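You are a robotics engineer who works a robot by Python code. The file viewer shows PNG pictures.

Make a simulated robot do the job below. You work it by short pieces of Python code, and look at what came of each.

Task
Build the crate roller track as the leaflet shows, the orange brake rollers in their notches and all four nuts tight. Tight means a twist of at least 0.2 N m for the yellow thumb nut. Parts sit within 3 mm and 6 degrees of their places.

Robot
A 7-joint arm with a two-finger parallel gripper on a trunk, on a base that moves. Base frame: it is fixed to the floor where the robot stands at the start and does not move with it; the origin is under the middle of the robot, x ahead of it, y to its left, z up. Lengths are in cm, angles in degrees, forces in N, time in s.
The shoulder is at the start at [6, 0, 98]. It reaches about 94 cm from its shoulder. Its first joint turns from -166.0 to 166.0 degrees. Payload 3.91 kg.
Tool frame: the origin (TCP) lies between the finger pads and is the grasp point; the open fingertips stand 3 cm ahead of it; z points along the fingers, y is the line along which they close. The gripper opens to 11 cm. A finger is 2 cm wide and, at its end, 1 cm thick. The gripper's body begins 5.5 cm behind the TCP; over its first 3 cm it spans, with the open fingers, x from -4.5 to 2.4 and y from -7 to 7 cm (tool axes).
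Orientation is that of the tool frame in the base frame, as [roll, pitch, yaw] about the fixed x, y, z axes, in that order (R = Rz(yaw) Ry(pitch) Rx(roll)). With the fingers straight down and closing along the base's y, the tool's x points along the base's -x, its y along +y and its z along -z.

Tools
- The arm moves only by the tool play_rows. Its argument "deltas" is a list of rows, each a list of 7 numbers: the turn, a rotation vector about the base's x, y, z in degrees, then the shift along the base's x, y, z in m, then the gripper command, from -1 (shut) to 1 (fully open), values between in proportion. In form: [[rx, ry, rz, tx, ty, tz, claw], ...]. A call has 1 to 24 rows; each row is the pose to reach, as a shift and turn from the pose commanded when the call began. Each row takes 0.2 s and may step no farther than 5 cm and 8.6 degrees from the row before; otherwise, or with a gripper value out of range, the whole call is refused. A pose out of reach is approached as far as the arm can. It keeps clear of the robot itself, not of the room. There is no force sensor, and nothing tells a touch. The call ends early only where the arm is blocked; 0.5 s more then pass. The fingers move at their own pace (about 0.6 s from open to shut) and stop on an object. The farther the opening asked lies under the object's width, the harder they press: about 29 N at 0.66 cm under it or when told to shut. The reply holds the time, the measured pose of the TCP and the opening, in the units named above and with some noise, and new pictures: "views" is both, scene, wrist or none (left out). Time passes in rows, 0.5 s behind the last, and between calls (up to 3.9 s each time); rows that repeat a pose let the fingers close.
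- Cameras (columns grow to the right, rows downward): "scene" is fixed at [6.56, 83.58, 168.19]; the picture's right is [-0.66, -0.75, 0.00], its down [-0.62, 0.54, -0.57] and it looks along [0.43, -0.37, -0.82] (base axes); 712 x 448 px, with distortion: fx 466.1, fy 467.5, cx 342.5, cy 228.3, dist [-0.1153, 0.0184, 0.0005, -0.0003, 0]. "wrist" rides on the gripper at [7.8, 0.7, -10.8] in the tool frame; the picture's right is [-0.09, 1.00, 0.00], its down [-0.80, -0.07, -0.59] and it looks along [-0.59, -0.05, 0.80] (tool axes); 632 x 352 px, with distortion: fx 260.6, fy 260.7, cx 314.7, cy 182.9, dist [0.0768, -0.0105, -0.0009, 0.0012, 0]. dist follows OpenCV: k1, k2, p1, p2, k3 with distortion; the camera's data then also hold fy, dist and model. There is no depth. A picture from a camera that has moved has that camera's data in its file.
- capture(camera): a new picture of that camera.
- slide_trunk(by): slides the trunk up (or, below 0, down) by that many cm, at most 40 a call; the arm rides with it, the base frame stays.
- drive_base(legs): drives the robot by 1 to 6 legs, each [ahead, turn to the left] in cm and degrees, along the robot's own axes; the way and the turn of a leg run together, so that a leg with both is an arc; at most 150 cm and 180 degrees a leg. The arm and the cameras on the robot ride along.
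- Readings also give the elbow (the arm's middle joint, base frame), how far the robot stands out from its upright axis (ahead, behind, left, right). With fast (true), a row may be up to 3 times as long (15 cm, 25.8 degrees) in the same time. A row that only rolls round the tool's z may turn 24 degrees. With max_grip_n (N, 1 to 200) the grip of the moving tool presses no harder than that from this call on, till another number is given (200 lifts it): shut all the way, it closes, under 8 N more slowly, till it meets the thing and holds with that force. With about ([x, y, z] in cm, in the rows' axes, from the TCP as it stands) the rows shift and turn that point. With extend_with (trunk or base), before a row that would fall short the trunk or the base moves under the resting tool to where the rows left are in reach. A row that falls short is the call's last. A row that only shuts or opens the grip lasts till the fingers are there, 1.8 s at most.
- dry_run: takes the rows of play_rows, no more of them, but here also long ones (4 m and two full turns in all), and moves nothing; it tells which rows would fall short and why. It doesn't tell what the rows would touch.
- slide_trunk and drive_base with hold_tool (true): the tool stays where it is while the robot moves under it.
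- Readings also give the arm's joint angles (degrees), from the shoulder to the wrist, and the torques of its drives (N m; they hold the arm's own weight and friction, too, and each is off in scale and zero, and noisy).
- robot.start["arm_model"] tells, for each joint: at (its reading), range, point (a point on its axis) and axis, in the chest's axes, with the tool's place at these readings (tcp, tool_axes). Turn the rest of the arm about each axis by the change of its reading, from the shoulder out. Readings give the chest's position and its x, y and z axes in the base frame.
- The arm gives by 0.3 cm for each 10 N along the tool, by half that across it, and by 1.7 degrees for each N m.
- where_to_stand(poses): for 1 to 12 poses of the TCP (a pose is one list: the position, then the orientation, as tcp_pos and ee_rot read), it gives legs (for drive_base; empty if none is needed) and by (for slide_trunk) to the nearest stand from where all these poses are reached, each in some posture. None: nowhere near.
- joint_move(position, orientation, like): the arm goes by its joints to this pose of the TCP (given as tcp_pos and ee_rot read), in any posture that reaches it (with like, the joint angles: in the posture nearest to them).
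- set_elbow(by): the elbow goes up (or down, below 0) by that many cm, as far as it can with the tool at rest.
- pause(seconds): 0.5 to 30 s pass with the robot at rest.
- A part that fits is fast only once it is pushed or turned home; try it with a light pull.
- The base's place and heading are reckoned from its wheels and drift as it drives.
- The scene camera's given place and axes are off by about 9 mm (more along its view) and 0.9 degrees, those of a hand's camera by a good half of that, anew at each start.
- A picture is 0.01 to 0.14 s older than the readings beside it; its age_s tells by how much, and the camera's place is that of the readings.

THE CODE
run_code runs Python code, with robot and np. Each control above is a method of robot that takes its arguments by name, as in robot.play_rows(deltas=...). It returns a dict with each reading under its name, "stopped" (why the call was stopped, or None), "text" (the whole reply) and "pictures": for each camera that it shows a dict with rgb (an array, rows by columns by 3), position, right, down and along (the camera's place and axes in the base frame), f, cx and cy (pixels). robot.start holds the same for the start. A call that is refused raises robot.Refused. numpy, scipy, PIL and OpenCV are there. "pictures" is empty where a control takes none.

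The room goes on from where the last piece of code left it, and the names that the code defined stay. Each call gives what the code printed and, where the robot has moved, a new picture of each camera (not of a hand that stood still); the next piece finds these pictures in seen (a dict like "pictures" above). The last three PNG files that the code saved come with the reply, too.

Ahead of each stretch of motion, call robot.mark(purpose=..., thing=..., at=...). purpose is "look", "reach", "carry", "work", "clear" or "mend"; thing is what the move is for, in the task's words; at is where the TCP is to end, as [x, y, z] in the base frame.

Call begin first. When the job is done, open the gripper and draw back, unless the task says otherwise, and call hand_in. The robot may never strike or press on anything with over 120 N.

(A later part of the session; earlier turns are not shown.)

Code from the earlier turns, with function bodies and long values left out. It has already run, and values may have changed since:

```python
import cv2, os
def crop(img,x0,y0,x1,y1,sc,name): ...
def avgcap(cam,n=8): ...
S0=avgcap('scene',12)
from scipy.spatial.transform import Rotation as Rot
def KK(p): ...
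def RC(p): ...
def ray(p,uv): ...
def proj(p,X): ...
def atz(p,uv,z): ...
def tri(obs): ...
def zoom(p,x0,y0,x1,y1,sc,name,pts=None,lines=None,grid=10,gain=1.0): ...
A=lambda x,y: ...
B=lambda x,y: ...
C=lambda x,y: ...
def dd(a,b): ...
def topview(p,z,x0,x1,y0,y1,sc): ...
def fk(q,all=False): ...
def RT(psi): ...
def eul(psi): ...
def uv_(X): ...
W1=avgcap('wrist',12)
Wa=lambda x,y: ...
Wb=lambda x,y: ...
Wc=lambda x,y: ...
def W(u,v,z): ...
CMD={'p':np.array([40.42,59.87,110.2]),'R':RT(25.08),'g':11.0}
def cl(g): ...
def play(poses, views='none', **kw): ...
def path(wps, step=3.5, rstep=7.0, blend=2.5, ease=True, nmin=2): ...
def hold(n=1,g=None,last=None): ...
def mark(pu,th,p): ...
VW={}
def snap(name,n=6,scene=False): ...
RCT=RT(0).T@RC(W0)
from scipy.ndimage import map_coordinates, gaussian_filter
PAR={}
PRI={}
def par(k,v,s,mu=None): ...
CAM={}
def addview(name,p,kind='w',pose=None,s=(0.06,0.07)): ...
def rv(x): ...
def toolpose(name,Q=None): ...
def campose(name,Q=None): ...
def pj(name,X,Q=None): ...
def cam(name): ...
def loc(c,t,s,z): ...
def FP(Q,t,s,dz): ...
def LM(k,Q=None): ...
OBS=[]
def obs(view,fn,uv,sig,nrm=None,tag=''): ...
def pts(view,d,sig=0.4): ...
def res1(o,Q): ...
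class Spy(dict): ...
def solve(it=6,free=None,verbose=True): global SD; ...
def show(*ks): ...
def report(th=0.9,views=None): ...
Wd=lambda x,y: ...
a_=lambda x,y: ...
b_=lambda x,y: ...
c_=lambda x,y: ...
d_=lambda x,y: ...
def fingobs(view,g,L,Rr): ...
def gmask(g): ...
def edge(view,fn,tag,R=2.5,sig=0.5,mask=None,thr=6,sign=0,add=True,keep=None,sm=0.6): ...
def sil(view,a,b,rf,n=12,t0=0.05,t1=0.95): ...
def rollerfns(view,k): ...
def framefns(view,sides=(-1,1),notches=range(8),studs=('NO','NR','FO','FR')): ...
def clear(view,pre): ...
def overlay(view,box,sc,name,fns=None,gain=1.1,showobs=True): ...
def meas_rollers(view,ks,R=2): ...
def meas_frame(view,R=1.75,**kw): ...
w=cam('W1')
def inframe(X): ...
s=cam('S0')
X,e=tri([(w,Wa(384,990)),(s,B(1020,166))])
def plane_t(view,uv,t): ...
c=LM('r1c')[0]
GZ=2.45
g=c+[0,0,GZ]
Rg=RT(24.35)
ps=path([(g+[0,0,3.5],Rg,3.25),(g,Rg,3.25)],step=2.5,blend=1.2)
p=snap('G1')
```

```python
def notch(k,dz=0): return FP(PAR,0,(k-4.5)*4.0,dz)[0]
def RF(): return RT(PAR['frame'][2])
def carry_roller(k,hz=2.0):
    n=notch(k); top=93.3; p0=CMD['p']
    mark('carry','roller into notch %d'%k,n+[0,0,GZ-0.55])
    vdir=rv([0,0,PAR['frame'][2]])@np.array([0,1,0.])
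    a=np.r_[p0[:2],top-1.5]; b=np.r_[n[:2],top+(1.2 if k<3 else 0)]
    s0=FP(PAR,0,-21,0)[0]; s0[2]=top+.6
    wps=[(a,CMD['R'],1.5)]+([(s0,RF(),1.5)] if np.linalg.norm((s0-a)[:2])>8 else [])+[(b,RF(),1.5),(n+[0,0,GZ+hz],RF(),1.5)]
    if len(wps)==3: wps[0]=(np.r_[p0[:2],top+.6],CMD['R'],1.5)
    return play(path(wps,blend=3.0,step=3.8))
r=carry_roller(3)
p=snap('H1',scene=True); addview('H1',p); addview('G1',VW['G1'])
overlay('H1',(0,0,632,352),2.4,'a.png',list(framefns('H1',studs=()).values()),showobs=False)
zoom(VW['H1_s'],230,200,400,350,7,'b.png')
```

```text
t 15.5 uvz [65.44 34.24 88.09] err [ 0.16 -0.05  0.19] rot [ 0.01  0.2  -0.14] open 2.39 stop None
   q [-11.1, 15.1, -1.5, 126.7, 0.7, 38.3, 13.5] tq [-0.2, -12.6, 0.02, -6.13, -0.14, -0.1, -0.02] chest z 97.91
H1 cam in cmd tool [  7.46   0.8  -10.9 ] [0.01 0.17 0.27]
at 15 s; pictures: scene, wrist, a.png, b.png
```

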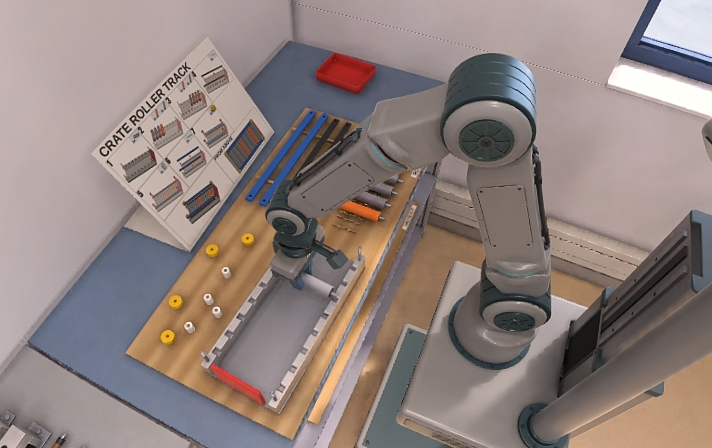

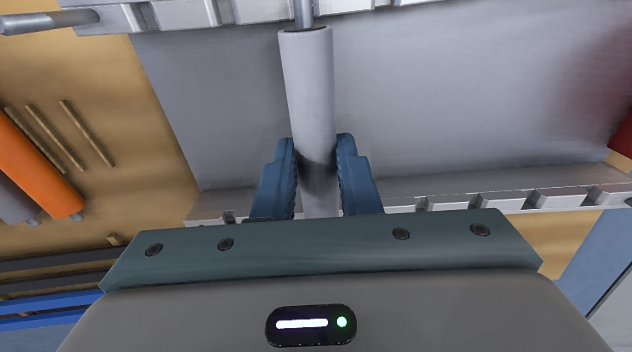

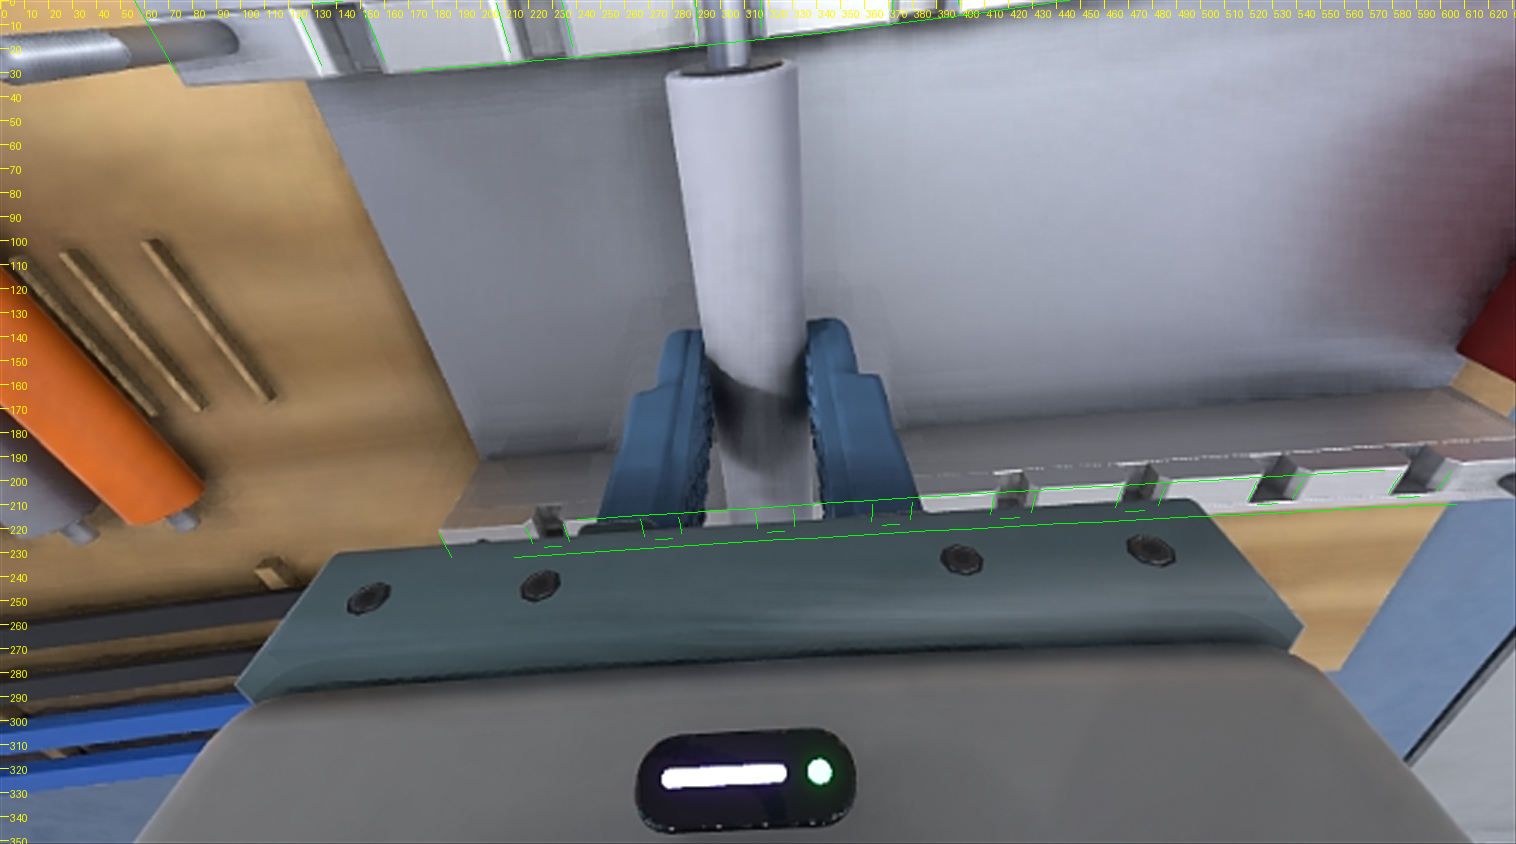

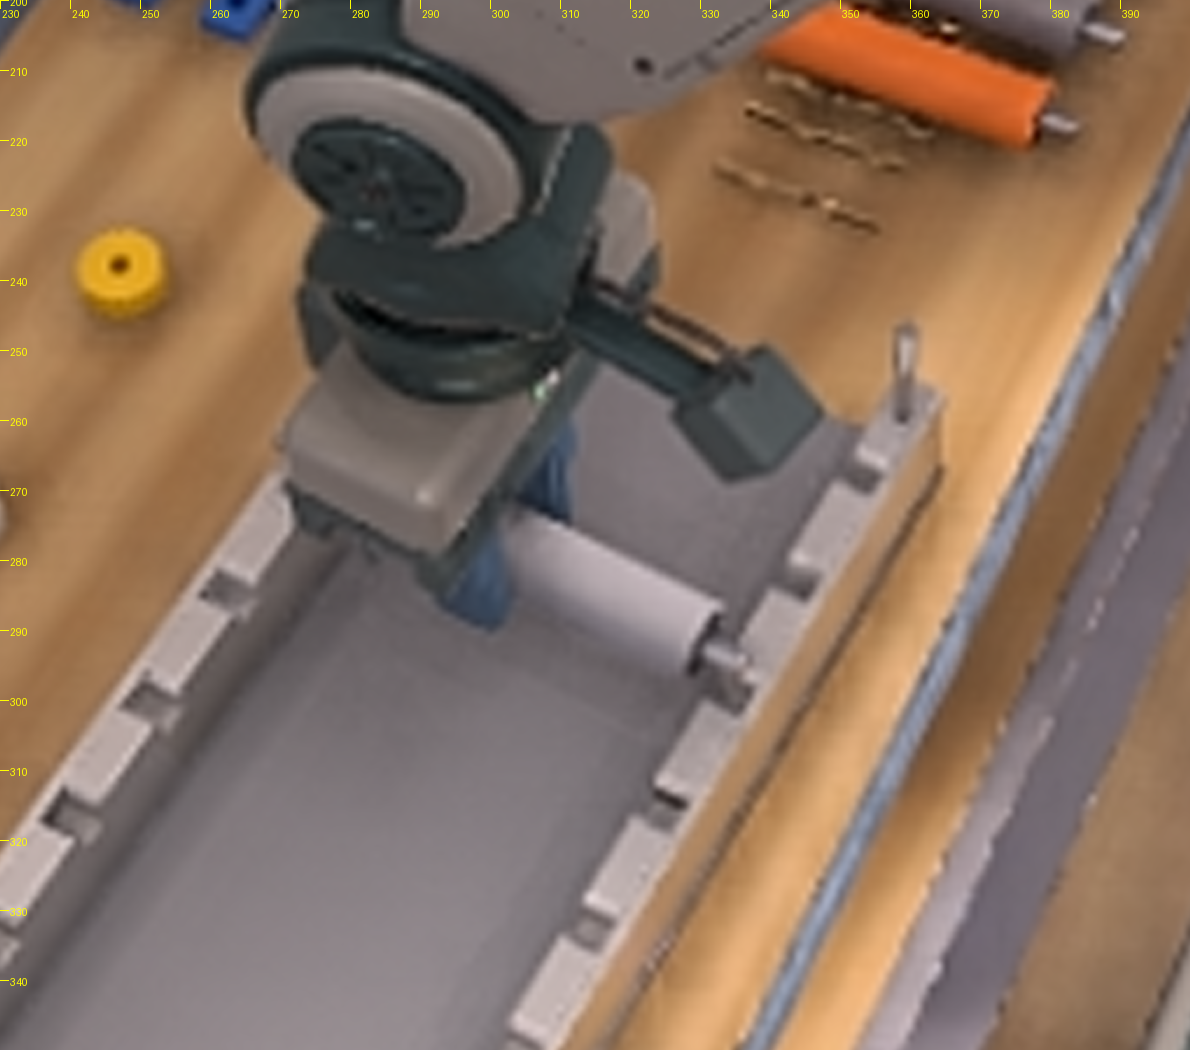

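```python
def heldmask(view):
    c=CAM[view]; m=gmask(c['p']['r']['opening']); cv2.fillPoly(m,[np.int32([[272,0],[338,0],[345,230],[295,230]])],1); c['mask']=m
heldmask('H1'); heldmask('G1')
for v in CAM:
    if CAM[v]['kind']=='w' and v!='W0': PRI['v_'+v][1][:]=[.08]*3+[.15]*3
for it in range(2):
    meas_frame('H1',R=3-it,studs=('NO',)); meas_frame('G1',R=3-it,sides=(1,),notches=range(2),studs=()); meas_rollers('G1',['r2','r6'],R=3-it)
    solve(4)
show('he_t','he_r','frame','zt','fd','nd','rd','zs'); report(0.9,['H1','G1'])
def cmpview(v):
    p=CAM[v]['p']; t,R=CAM[v]['pose']; d=p['position']-(t+R@np.array([7.45,.75,-10.83])); dr=np.degrees(Rot.from_matrix(RC(p)@(R@RCT).T).as_rotvec())
    print(v,'BA',uv_(PAR['v_'+v][:3]),uv_(PAR['v_'+v][3:]),'| pic',uv_(d),uv_(dr))
for v in ('W1','A1','G1','H1'): cmpview(v)
def toolcam(p):
    Rc=rv(PAR['he_r'])@RCT; q=dict(p); q.update(position=PAR['he_t'].copy(),right=Rc[:,0],down=Rc[:,1],along=Rc[:,2]); return q
def held_roller(view):
    # pose of the held roller in the tool frame: x,y,z,yaw
    par('hr',[0,0,2.45,0],[.5,.3,.05,1.5]); 
    def T(Q,X): t,R=toolpose(view,Q); return t+X@R.T
    e=lambda s:(lambda Q:T(Q,loc(Q['hr'][[0,1,3]],s,0,Q['hr'][2])))
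    th=np.radians(np.linspace(-55,55,9))
    for it in range(2):
        F=sil(view,e(6.3),e(1.8),lambda Q:Q['rd'][2],14)+[lambda Q:T(Q,loc(Q['hr'][[0,1,3]],Q['rd'][3],Q['rd'][2]*np.sin(th),Q['hr'][2]-Q['rd'][2]*np.cos(th)))]
        clear(view,'held')
        for f in F: edge(view,f,'held',R=3.5-it,mask=np.zeros((352,632),np.uint8))
        solve(3,free=['hr'])
    clear(view,'held'); h=PAR['hr'].copy(); t,R=toolpose(view)
    print('held',h,'ends in frame',[inframe(e(s)(PAR)[0]) for s in(7.64,-7.64)]); return h,F
h,F=held_roller('H1')
overlay('H1',(180,0,420,120),6,'a.png',F+list(framefns('H1',studs=()).values()),showobs=False)
```

```text
he_t [  7.91   0.6  -11.41] +- [0.08 0.04 0.1 ]
he_r [-0.12  0.13  0.03] +- [0.09 0.14 0.14]
frame [43.02 63.86 20.89] +- [0.09 0.07 0.14]
zt [83.44] +- [0.11]
fd [16.44  7.43  4.71  0.3 ] +- [0.04 0.02 0.05 0.01]
nd [ 4.02  0.69  0.79  0.41  0.83 17.69] +- [0.01 0.01 0.01 0.02 0.02 0.05]
rd [79.8   7.64  1.25  6.39  0.31] +- [0.12 0.02 0.01 0.02 0.01]
zs [79.61 79.92 79.97 80.58] +- [0.13 0.14 0.14 0.13]
 big H1 F_n-1_0_1 (3, np.float64(-0.88), np.float64(0.94))
 big G1 Er2_0 (7, np.float64(0.87), np.float64(0.41))
W1 BA [-0.    0.07  0.07] [ 0.02 -0.1   0.06] | pic [-0.03 -0.05 -0.06] [-0.09 -0.03 -0.  ]
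A1 BA [ 0.03 -0.11 -0.04] [-0.06  0.15  0.15] | pic [-0.   -0.07 -0.03] [0.01 0.04 0.01]
G1 BA [ 0.05 -0.06 -0.04] [ 0.04 -0.01  0.11] | pic [ 0.01  0.02 -0.02] [0.06 0.1  0.04]
H1 BA [ 0.02  0.02 -0.01] [-0.02 -0.05 -0.28] | pic [-0.    0.05  0.07] [ 0.    0.17 -0.27]
held [ 0.07 -0.03  2.44  0.51] ends in frame [array([-7.66, -5.9 ,  2.  ]), array([ 7.61, -6.12,  2.01])]
at 15 s; pictures: a.png
```

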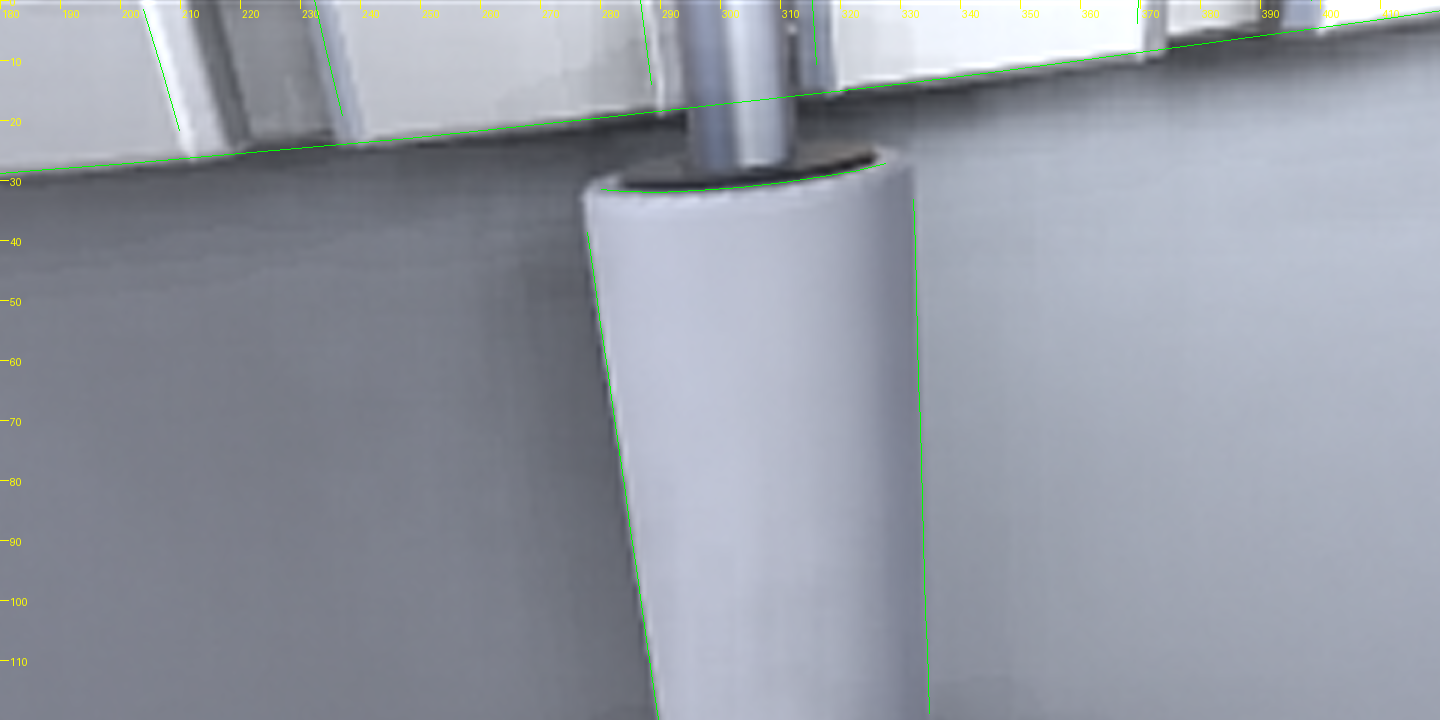

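```python
def seat_roller(k,dyaw=0.35,dx=0.0,ds=0.0,op=3.15):
    n=FP(PAR,dx,(k-4.5)*4.01+ds,GZ-0.55)[0]; R=RT(PAR['frame'][2]+dyaw)
    ps=path([(n,R,1.5)],step=1.2)
    return play(ps+hold(1,last=ps[-1])+hold(1,g=op,last=ps[-1]))
r=seat_roller(3,dx=0.03)
p=snap('P1'); addview('P1',p); heldmask('P1'); meas_frame('P1',R=3,studs=()); solve(3); cmpview('P1')
h,F=held_roller('P1')
overlay('P1',(130,0,500,230),4,'a.png',F+list(framefns('P1',studs=()).values()),showobs=False)
```

```text
t 17.0 uvz [65.38 34.36 85.29] err [ 0.1   0.09 -0.05] rot [ 0.19 -0.11 -0.04] open 3.19 stop None
   q [-10.8, 18.5, -1.2, 128.0, 1.1, 33.4, 12.7] tq [-0.27, -13.86, 0.04, -5.38, -0.1, -0.08, -0.04] chest z 97.9
P1 cam in cmd tool [  7.46   0.61 -10.81] [-0.2  -0.17  0.16]
P1 BA [-0.   -0.01 -0.04] [ 0.    0.01 -0.05] | pic [-0.02 -0.14 -0.02] [ 0.19 -0.18 -0.16]
held [ 0.01 -0.05  2.41  0.14] ends in frame [array([-7.62, -6.09, -0.58]), array([ 7.66, -6.05, -0.58])]
at 17 s; pictures: scene, wrist, a.png
```

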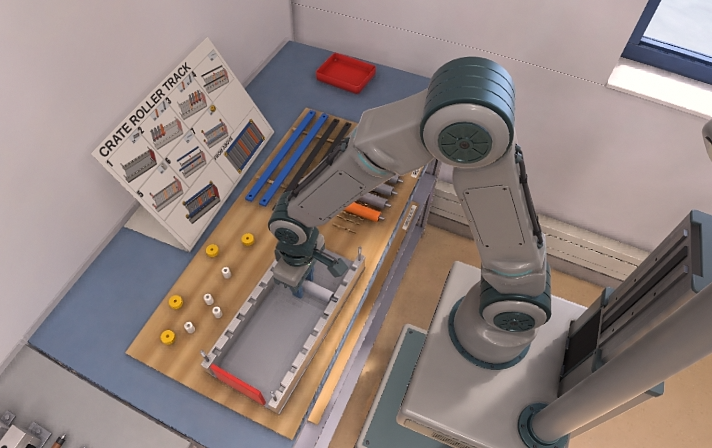

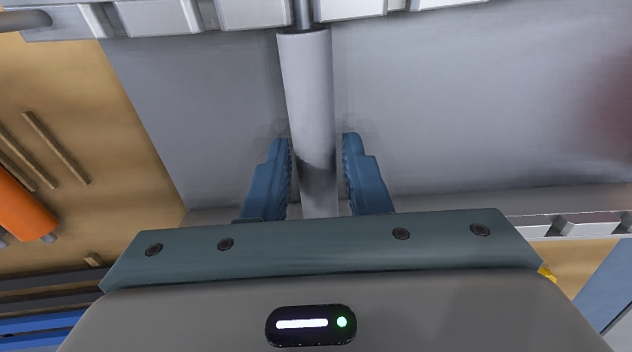

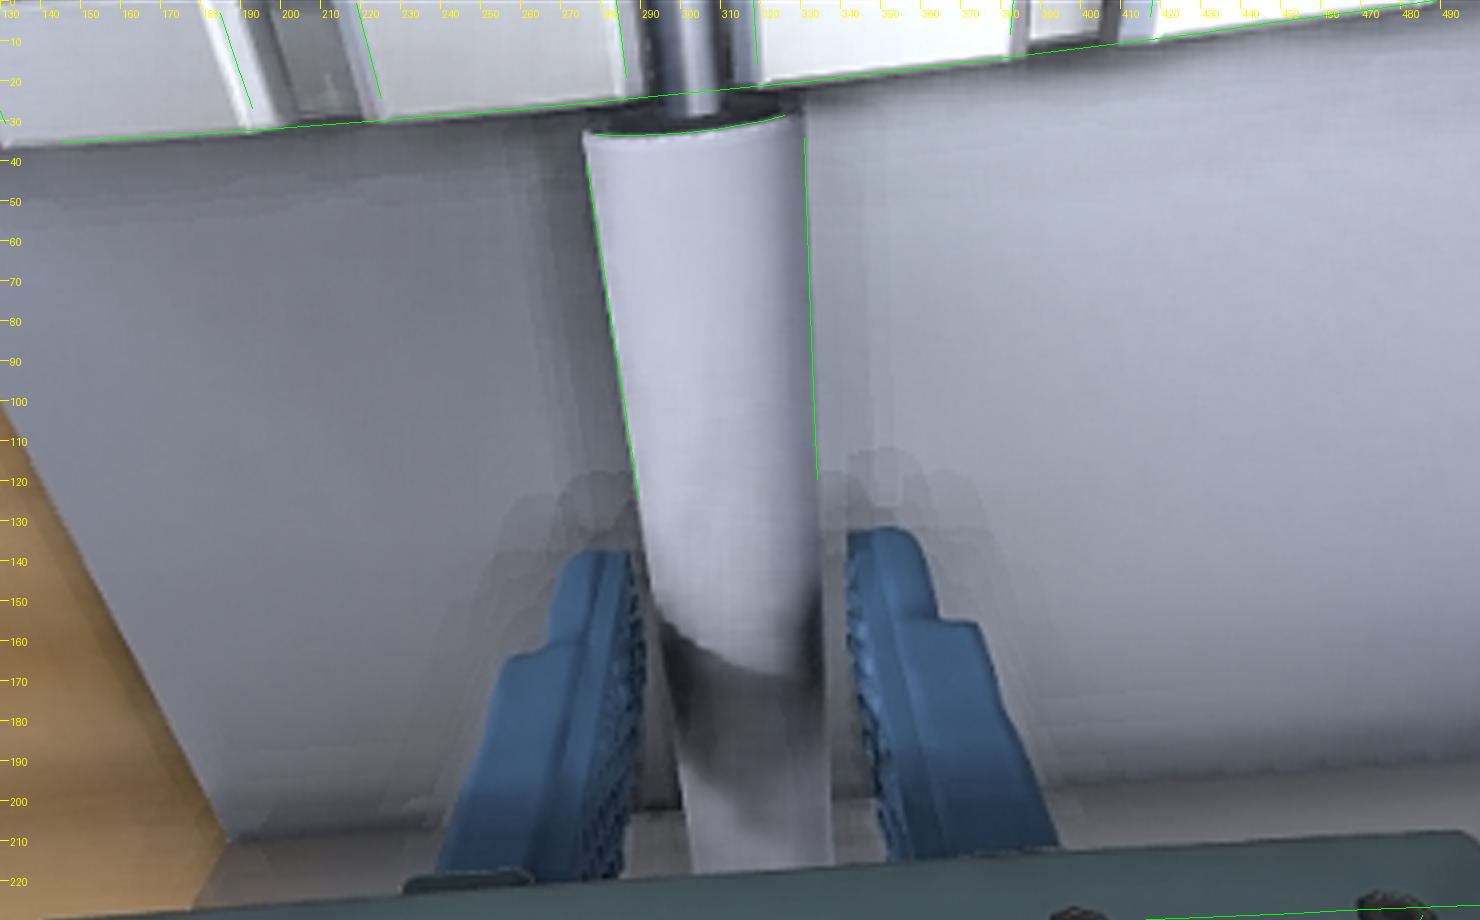

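```python
def fetch_roller(i,name,op=3.1):
    g=LM('r%dc'%i)[0]+[0,0,GZ]; Rg=RT(24.45); p0=CMD['p']; g0=CMD['g']
    mark('reach',name,g)
    ps=path([(np.r_[p0[:2],90.5],CMD['R'],g0),(np.r_[g[:2],89.5],Rg,g0),(g+[0,0,2.6],Rg,g0)],step=4.0,blend=2.6,ease=True)
    ps+=[(g+[0,0,1.3],Rg,g0),(g+[0,0,.4],Rg,g0),(g,Rg,g0)]
    return ps+[(g,Rg,g0),(g,Rg,1.5)]
def smooth_fetch(i,name):
    g=LM('r%dc'%i)[0]+[0,0,GZ]; Rg=RT(24.45); p0=CMD['p']; g0=CMD['g']
    mark('reach',name,g)
    ps=vpath([(np.r_[p0[:2],91.0],CMD['R'],g0),(np.r_[g[:2],90.0],Rg,g0),(g,Rg,g0)],blend=2.8)
    return ps+[(g,Rg,g0),(g,Rg,1.5)]
def vpath(wps,vmax=4.2,rmax=7.5,blend=2.5,v0=1.0,v1=0.45,acc=0.9,dec=0.45,start=None):
    # rows along a rounded path: speed grows from the start and falls toward the end
    st=start or (CMD['p'],CMD['R'],CMD['g']); pts_=[st]+list(wps); R0=st[1]
    rvs=[np.zeros(3)]+[np.degrees(Rot.from_matrix(b[1]@R0.T).as_rotvec()) for b in pts_[1:]]
    X=np.array([np.r_[p,r,g] for (p,_,g),r in zip(pts_,rvs)]); D=[X[0]]
    bl=np.broadcast_to(blend,(len(X)-2,)) if len(X)>2 else []
    for i in range(1,len(X)-1):
        la=np.linalg.norm((X[i]-X[i-1])[:3]); lb=np.linalg.norm((X[i+1]-X[i])[:3])
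        a=X[i]+(X[i-1]-X[i])*min(bl[i-1]/max(la,1e-6),.5); b=X[i]+(X[i+1]-X[i])*min(bl[i-1]/max(lb,1e-6),.5)
        for t in np.linspace(0,1,11): D.append((1-t)**2*a+2*t*(1-t)*X[i]+t*t*b)
    D.append(X[-1]); D=np.array(D)
    s=np.r_[0,np.cumsum([max(np.linalg.norm(d[:3]),np.linalg.norm(d[3:6])*vmax/rmax,1e-7) for d in np.diff(D,axis=0)])]; L=s[-1]
    sg=np.linspace(0,L,400); v=np.minimum(vmax,np.minimum(v0+acc*sg,v1*.7+dec*(L-sg)))
    T=np.r_[0,np.cumsum(np.diff(sg)/((v[1:]+v[:-1])/2))]; n=max(1,int(np.ceil(T[-1])))
    ss=np.interp(np.arange(1,n+1)/n*T[-1],T,sg)
    Y=np.array([np.interp(ss,s,D[:,j]) for j in range(7)]).T
    return [(y[:3],Rot.from_rotvec(np.radians(y[3:6])).as_matrix()@R0,y[6]) for y in Y]
ps=smooth_fetch(2,'orange brake roller'); print(len(ps)); print(np.array([uv_(p[0]) for p in ps]).T)
r=play(ps)
p=snap('G2'); addview('G2',p); heldmask('G2'); h,F=held_roller('G2')
```

```text
16
[[65.28 65.27 65.18 65.09 65.   64.91 64.81 64.72 64.69 64.69 64.69 64.69 64.69 64.69 64.69 64.69]
 [34.27 33.85 30.26 26.36 22.46 18.57 14.67 10.86  9.62  9.62  9.62  9.62  9.62  9.62  9.62  9.62]
 [86.79 89.93 90.84 90.68 90.52 90.36 90.2  89.73 87.24 85.3  84.03 83.19 82.64 82.27 82.27 82.27]]
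t 20.7 uvz [64.81  9.62 82.26] err [ 0.12 -0.   -0.01] rot [0.1  0.1  0.15] open 2.39 stop None
   q [18.8, 25.6, -8.7, 123.3, 7.2, 31.7, -32.3] tq [0.33, -14.31, -1.29, -5.12, -0.29, -0.24, -0.07] chest z 97.91
G2 cam in cmd tool [  7.54   0.78 -10.81] [-0.11  0.18 -0.11]
held [ 0.1  -0.02  2.42  0.18] ends in frame [array([ -6.73, -31.12,  -3.62]), array([  8.52, -30.23,  -3.62])]
at 21 s; pictures: scene, wrist
```

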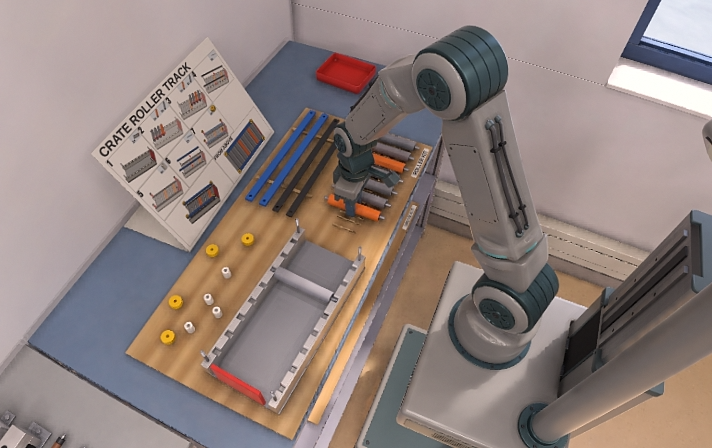

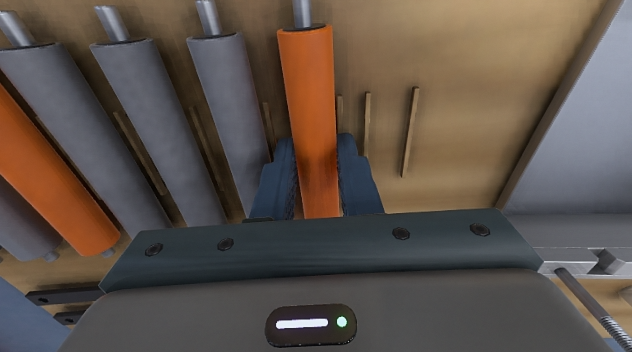

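```python
def place_roller(k,h,name,op=3.1,ds_open=0.0):
    dyaw=0.15+0.5*h[3]; R=RT(PAR['frame'][2]+dyaw)
    n=FP(PAR,h[0]*0.8,(k-4.5)*4.01-0.02,GZ-0.56)[0]; p0=CMD['p']; top=93.6
    mark('carry',name+' into notch %d'%k,n)
    s0=FP(PAR,0,-19.5,0)[0]; s0[2]=top; far=np.linalg.norm((s0-p0)[:2])
    wps=[(np.r_[p0[:2],top if far<12 else 88.5],CMD['R'],1.5)]
    if far>=12: wps.append((s0,R,1.5))
    wps+=[(np.r_[n[:2],top+(0.8 if k<3 else 0)],R,1.5),(n,R,1.5)]
    ps=vpath(wps,blend=[3.0]*(len(wps)-2)+[2.0 if k==1 else 3.0],dec=0.4)
    for p_,_,_ in ps:
        f=inframe(p_)
        if abs(f[1]+16.4)<2.2: print('   over studs: s %.1f pin clearance %.1f'%(f[1],f[2]-GZ-.35-4.7))
    n2=n+rv([0,0,PAR['frame'][2]])@np.array([0,ds_open,0])
    return play(ps+[(n,R,1.5),(n2,R,op)])
r=place_roller(4,h,'orange brake roller')
def after_place(nm,excl=None):
    p=snap(nm); addview(nm,p); heldmask(nm); c=CAM[nm]
    h,F=held_roller(nm)
    overlay(nm,(130,0,500,230),3.5,'a.png',F+list(framefns(nm,studs=()).values()),showobs=False)
after_place('P2')
```

```text
over studs: s -14.9 pin clearance 2.6
t 24.6 uvz [65.66 38.26 85.28] err [ 0.09  0.01 -0.08] rot [ 0.09 -0.11  0.03] open 3.1 stop None
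   q [-12.7, 19.8, 3.2, 125.8, -1.8, 34.4, 21.1] tq [0.33, -14.55, 0.28, -5.54, -0.05, 0.02, -0.09] chest z 97.9
P2 cam in cmd tool [  7.48   0.79 -10.73] [-0.01  0.08  0.01]
held [ 0.07 -0.09  2.41  0.08] ends in frame [array([-7.64, -2.13, -0.52]), array([ 7.64, -2.09, -0.52])]
at 25 s; pictures: scene, wrist, a.png
```

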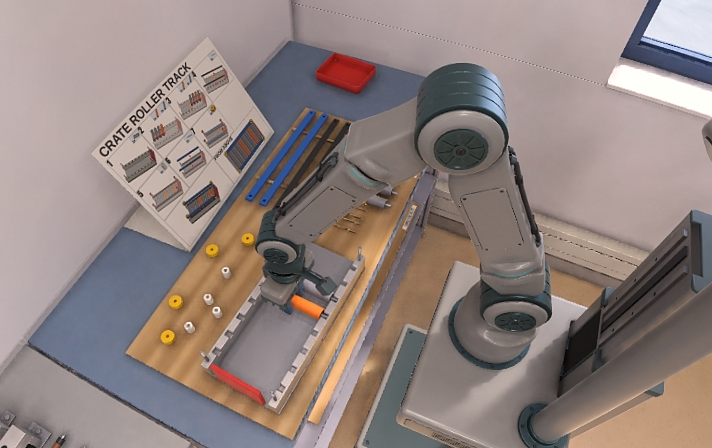

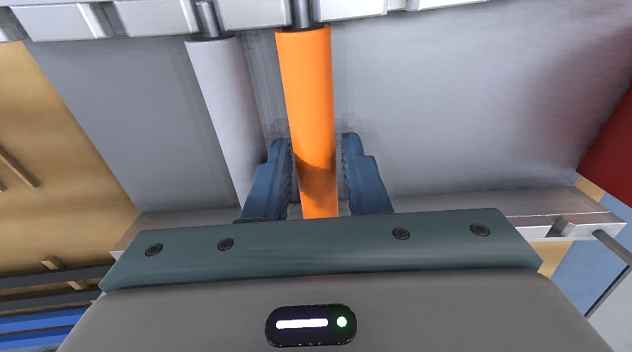

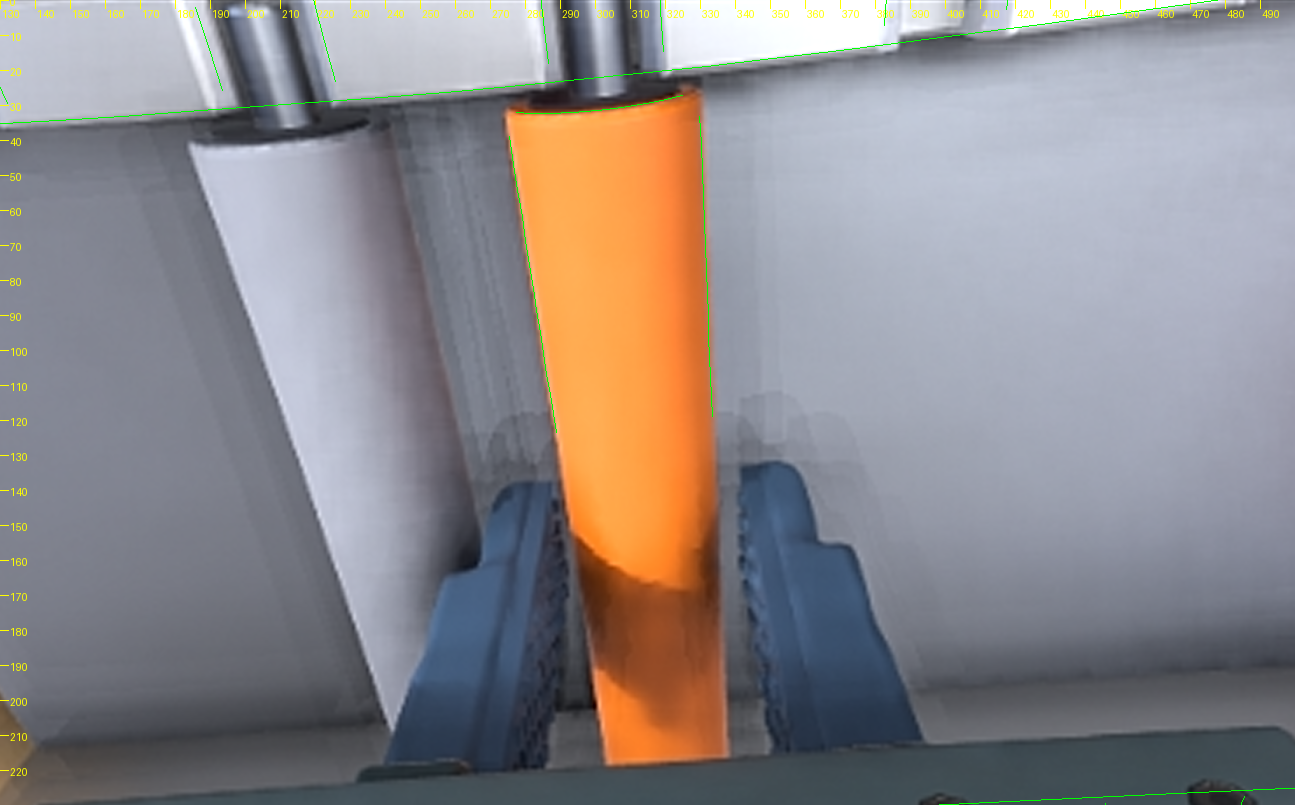

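```python
def cycle(i,k,name,**kw):
    r=play(smooth_fetch(i,name))
    p=snap('G%d'%i); addview('G%d'%i,p); heldmask('G%d'%i); h,F=held_roller('G%d'%i)
    if r['stopped'] or not 2.3<r['opening']<2.5 or abs(h[0])>.3 or abs(h[1])>.15 or abs(h[3])>1: print('CHECK'); return h
    r=place_roller(k,h,name,**kw); after_place('P%d'%i); return h
h=cycle(3,2,'grey roller')
```

```text
t 28.5 uvz [64.98  5.55 82.26] err [ 0.28  0.13 -0.01] rot [0.2  0.   0.15] open 2.41 stop None
   q [25.3, 27.4, -7.2, 119.6, 6.3, 33.4, -36.5] tq [1.0, -15.88, -0.99, -6.25, -0.18, -0.16, -0.12] chest z 97.9
G3 cam in cmd tool [  7.4    0.75 -10.87] [-0.17  0.04 -0.22]
held [ 0.12 -0.02  2.42  0.52] ends in frame [array([ -6.5 , -35.27,  -3.62]), array([  8.76, -34.47,  -3.62])]
   over studs: s -16.5 pin clearance 2.9
t 32.2 uvz [65.18 30.09 85.28] err [ 0.09 -0.15 -0.08] rot [0.01 0.2  0.06] open 3.09 stop None
   q [-2.4, 17.9, 1.3, 129.1, -0.7, 33.1, 8.0] tq [-0.06, -13.45, 0.22, -5.74, -0.12, -0.01, -0.08] chest z 97.9
P3 cam in cmd tool [  7.4    0.69 -10.66] [ 0.08  0.05 -0.05]
held [0.12 0.07 2.42 0.29] ends in frame [array([-7.67, -9.99, -0.53]), array([ 7.61, -9.96, -0.53])]
at 32 s; pictures: scene, wrist, a.png
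```

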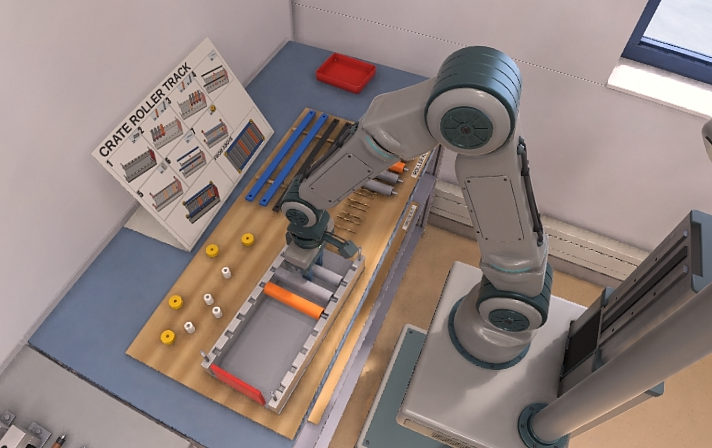

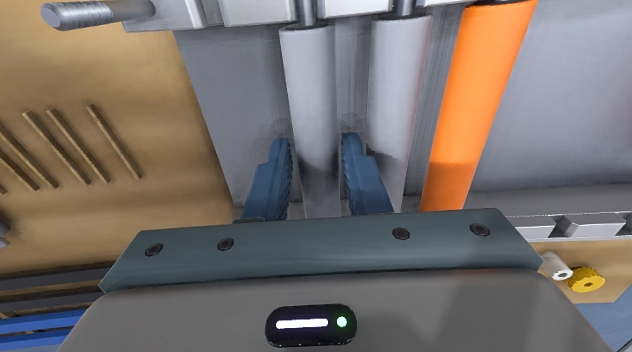

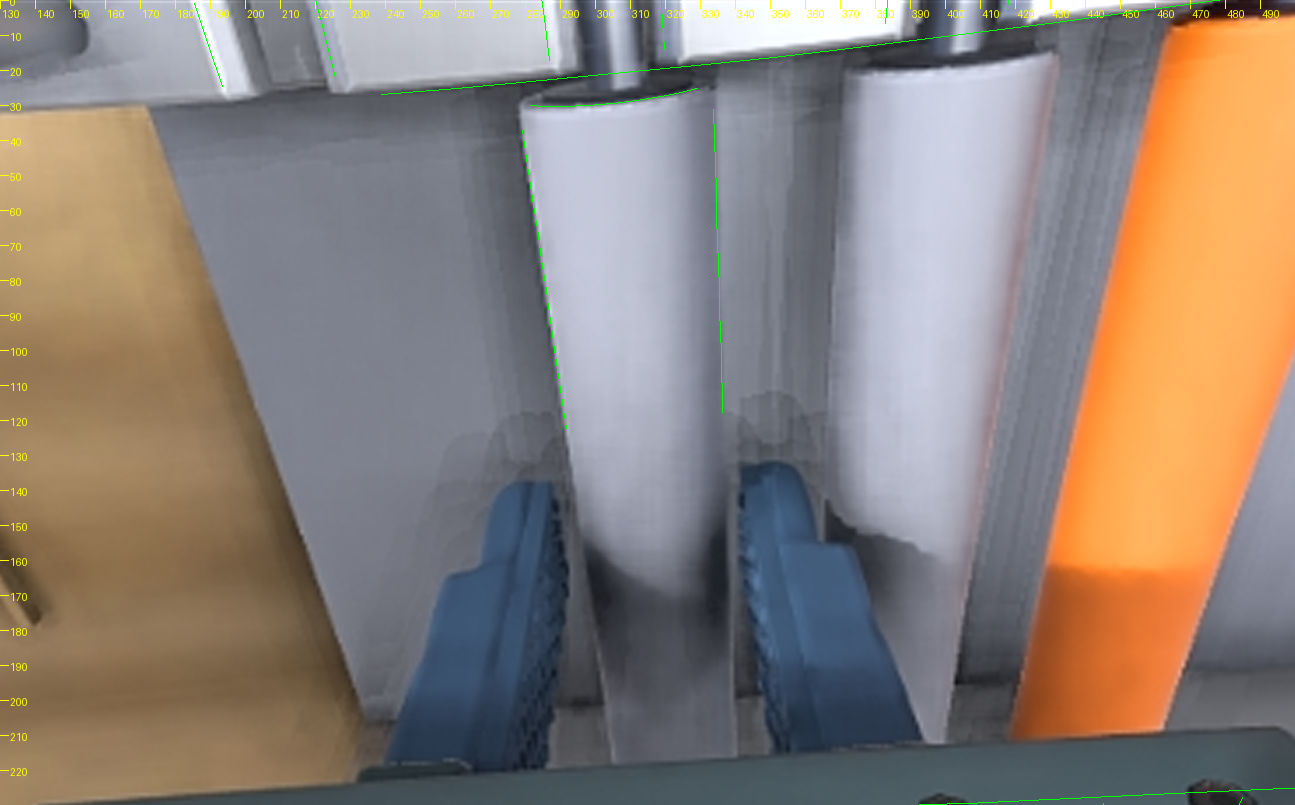

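```python
def shift_between(a,b,box):
    x0,y0,x1,y1=box; A_=a['rgbf'][y0:y1,x0:x1].mean(2).astype(np.float32); B_=b['rgbf'][y0:y1,x0:x1].mean(2).astype(np.float32)
    M=np.eye(2,3,dtype=np.float32); cc,M=cv2.findTransformECC(A_,B_,M,cv2.MOTION_TRANSLATION,(3,100,1e-6),None,1); return M[:,2],round(cc,3)
Sn=avgcap('scene',6)
for nm,box in [('FR',(195,345,222,372)),('NR',(262,385,290,412)),('NO',(350,243,368,266)),('nut4',(155,325,180,348))]: print(nm,shift_between(S0,Sn,box))
def rollmask(view,ks):
    c=CAM[view]; m=c['mask'].copy()
    for k in ks:
        X=np.concatenate([FP(PAR,t,(k-4.5)*4+1.3*np.cos(np.linspace(0,6.3,12)),-.57+1.3*np.sin(np.linspace(0,6.3,12))) for t in(-6.5,6.5)])
        cv2.fillConvexPoly(m,cv2.convexHull(np.int32(np.clip(pj(view,X),-2000,2000))),1)
    c['mask']=m
rollmask('P2',[3,4]); rollmask('P3',[2,3,4])
for it in range(2):
    meas_frame('P2',R=4-2*it,studs=('FR',)); meas_frame('P3',R=4-2*it,studs=('NO',)); solve(3)
for v in ('W1','A1','G1','H1','P1','P2','P3'): cmpview(v)
show('he_t','he_r','frame','zt','fd','nd')
```

```text
FR (array([-0.01,  0.01], dtype=float32), 0.996)
NR (array([-0.04,  0.  ], dtype=float32), 0.992)
NO (array([-0.96,  0.75], dtype=float32), 0.378)
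nut4 (array([-0.1 ,  0.01], dtype=float32), 0.977)
W1 BA [0.   0.08 0.11] [ 0.11 -0.16  0.  ] | pic [-0.03 -0.05 -0.06] [-0.09 -0.03 -0.  ]
A1 BA [ 0.02 -0.12 -0.02] [0.02 0.11 0.08] | pic [-0.   -0.07 -0.03] [0.01 0.04 0.01]
G1 BA [ 0.04 -0.07 -0.02] [ 0.11 -0.02  0.04] | pic [ 0.01  0.02 -0.02] [0.06 0.1  0.04]
H1 BA [0.02 0.03 0.03] [ 0.03 -0.09 -0.4 ] | pic [-0.    0.05  0.07] [ 0.    0.17 -0.27]
P1 BA [ 0.02 -0.02 -0.01] [ 0.04 -0.02 -0.16] | pic [-0.02 -0.14 -0.02] [ 0.19 -0.18 -0.16]
P2 BA [-0.06 -0.08 -0.  ] [-0.05  0.02  0.1 ] | pic [-0.03  0.04 -0.1 ] [ 0.02  0.08 -0.01]
P3 BA [ 0.04  0.1  -0.05] [-0.05  0.03  0.13] | pic [ 0.05 -0.07 -0.17] [-0.08  0.05  0.05]
he_t [  7.9    0.63 -11.42] +- [0.08 0.03 0.1 ]
he_r [-0.04  0.16  0.06] +- [0.08 0.12 0.12]
frame [43.05 63.89 20.77] +- [0.07 0.05 0.12]
zt [83.46] +- [0.1]
fd [16.42  7.45  4.74  0.29] +- [0.04 0.02 0.05 0.  ]
nd [ 4.02  0.69  0.8   0.4   0.82 17.71] +- [0.01 0.01 0.01 0.02 0.02 0.04]
at 32 s; pictures: none, as the robot has not moved
```

```python
for v in('P2','P3'): clear(v,'F_')
solve(3); show('frame','zt')
h=cycle(4,1,'grey roller')
```

```text
frame [43.01 63.86 20.93] +- [0.08 0.06 0.13]
zt [83.47] +- [0.11]
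t 36.2 uvz [64.8   1.25 82.41] err [0.11 0.08 0.14] rot [0.1  0.   0.15] open 2.36 stop None
   q [30.0, 29.8, -7.1, 115.1, 6.0, 35.5, -40.5] tq [0.47, -15.65, -0.82, -5.86, -0.16, -0.24, -0.08] chest z 97.9
G4 cam in cmd tool [  7.21   0.64 -10.84] [ 0.07  0.04 -0.19]
held [ 0.   -0.02  2.42  0.32] ends in frame [array([ -6.11, -39.53,  -3.62]), array([  9.15, -38.68,  -3.62])]
   over studs: s -16.4 pin clearance 3.1
t 39.9 uvz [65.11 26.24 85.33] err [ 0.37 -0.   -0.03] rot [ 0.01  0.1  -0.03] open 3.09 stop None
   q [2.4, 17.3, 0.2, 129.7, -0.2, 33.0, 1.9] tq [-0.09, -13.37, 0.26, -5.57, -0.08, 0.01, -0.08] chest z 97.9
P4 cam in cmd tool [  7.37   0.75 -10.76] [ 0.12 -0.06  0.13]
held [ 0.13 -0.09  2.44  0.07] ends in frame [array([ -7.77, -14.17,  -0.55]), array([  7.51, -14.11,  -0.55])]
at 40 s; pictures: scene, wrist, a.png
```

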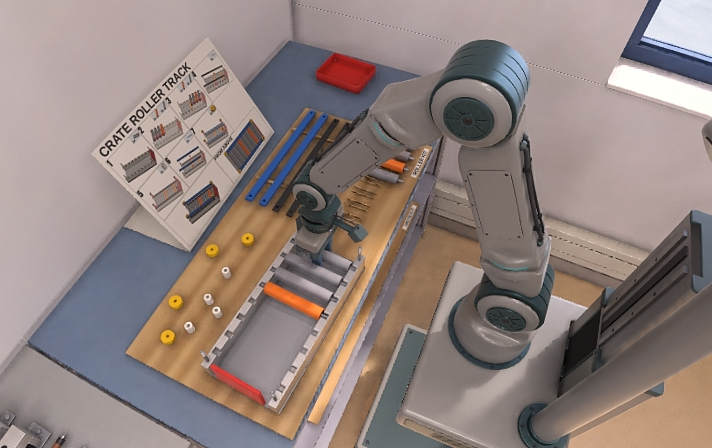

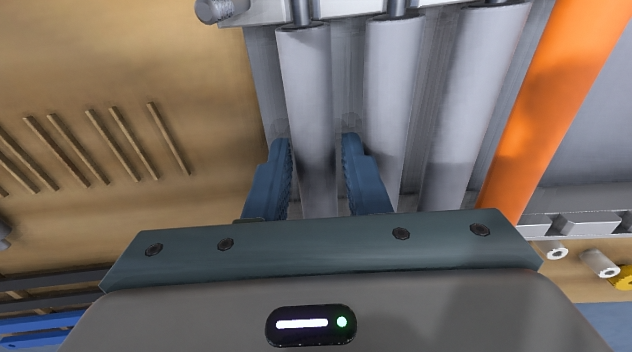

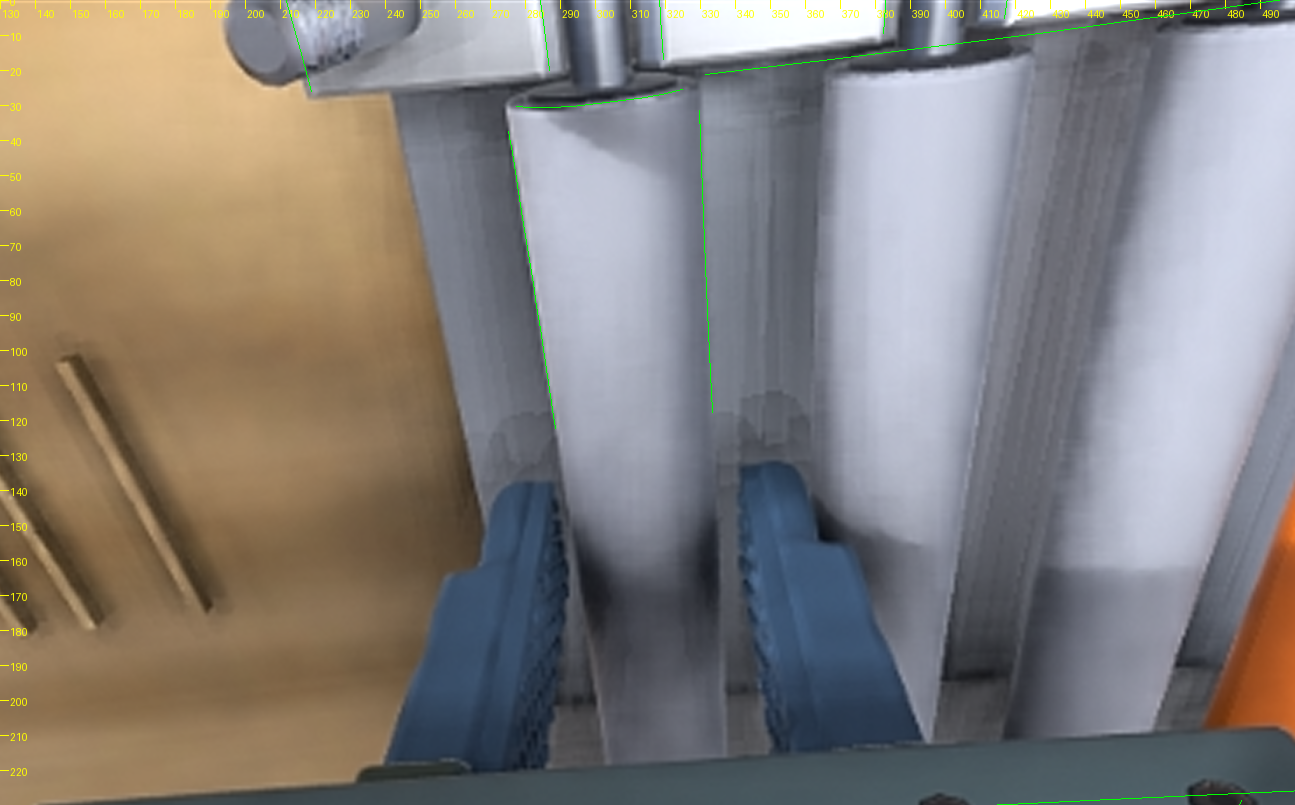

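```python
tc=toolcam(W1)
for px in [(390+370/11,110+175/11),(390+480/11,110+280/11),(390+555/11,110+420/11),(390+710/11,110+428/11),(390+810/11,110+530/11),(390+900/11,110+655/11),(390+1010/11,110+750/11),(390+1280/11,110+1045/11)]:
    o,d=ray(tc,px); X=o+d*(0.95-o[0])/d[0]; print(X-[0,5.5,0])
w=cam('W1')
for px in [Wb(1127,381),Wb(905,1047)]:
    for z in (3.0,3.15): print(inframe(atz(w,px,PAR['zt'][0]+z)))
for px in [Wb(928,318),Wb(760,892)]: print(inframe(atz(w,px,PAR['zt'][0]-4.6)))
print(inframe(atz(cam('P2'),(577,167),PAR['zt'][0]-4.6)))
```

```text
[0.95 0.83 2.86]
[0.95 0.94 1.61]
[0.95 0.78 0.22]
[0.95 1.36 0.04]
[ 0.95  1.39 -0.84]
[ 0.95  1.31 -1.78]
[ 0.95  1.39 -2.44]
[ 0.95  1.39 -4.1 ]
[-5.28 16.82  3.  ]
[-5.31 16.74  3.15]
[ 5.23 16.99  3.  ]
[ 5.15 16.91  3.15]
[-5.01 17.25 -4.6 ]
[ 5.3  17.23 -4.6 ]
[ 5.52 17.76 -4.6 ]
at 40 s; pictures: none, as the robot has not moved
```

```python
def place_roller(k,h,name,op=3.1,ds_open=0.0,lean=0.0):
    dyaw=0.15+0.5*h[3]; Rz=rv([0,0,PAR['frame'][2]]); R=rv(Rz@np.array([lean,0,0]))@RT(PAR['frame'][2]+dyaw)
    n=FP(PAR,h[0]*0.8-0.03,(k-4.5)*4.01-0.02,-0.56)[0]-R[:,2]*GZ; p0=CMD['p']; top=93.6
    mark('carry',name+' into notch %d'%k,n)
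    s0=FP(PAR,0,-19.5,0)[0]; s0[2]=top
    Rm=rv(Rz@np.array([lean*.3,0,0]))@RT(PAR['frame'][2]+dyaw+1)
    wps=[(np.r_[p0[:2],88.5],CMD['R'],1.5),(s0,Rm,1.5),(np.r_[n[:2],top-(0.8 if k>5 else 0)],R,1.5),(n,R,1.5)]
    ps=vpath(wps,blend=3.0,dec=0.4)
    n2=n+Rz@np.array([0,ds_open,0])
    return play(ps+[(n,R,1.5),(n2,R,op)])
h=cycle(5,8,'grey roller',lean=7,ds_open=-0.1)
```

```text
t 43.7 uvz [64.85 -2.98 82.32] err [0.16 0.07 0.05] rot [ 0.1  -0.   -0.15] open 2.37 stop None
   q [34.4, 32.4, -7.1, 110.1, 6.3, 38.0, -44.7] tq [1.14, -16.54, -1.23, -6.44, -0.27, -0.41, -0.09] chest z 97.91
G5 cam in cmd tool [  7.45   0.68 -10.81] [-0.14  0.03  0.11]
held [ 0.06 -0.02  2.42  0.54] ends in frame [array([ -5.92, -43.72,  -3.62]), array([  9.34, -42.92,  -3.62])]
t 49.1 uvz [66.58 53.95 85.3 ] err [ 0.09  0.09 -0.04] rot [-0.01 -0.25 -0.04] open 3.1 stop None
   q [-21.7, 26.9, 11.9, 114.2, 0.4, 35.0, 35.6] tq [-0.43, -16.49, 0.76, -6.11, -0.07, -0.13, -0.02] chest z 97.9
P5 cam in cmd tool [  7.57   0.85 -10.7 ] [ 0.08 -0.21  0.08]
held [-0.   -0.01  2.41  0.86] ends in frame [array([-7.61, 13.96, -0.52]), array([ 7.67, 13.84, -0.53])]
at 49 s; pictures: scene, wrist, a.png
```

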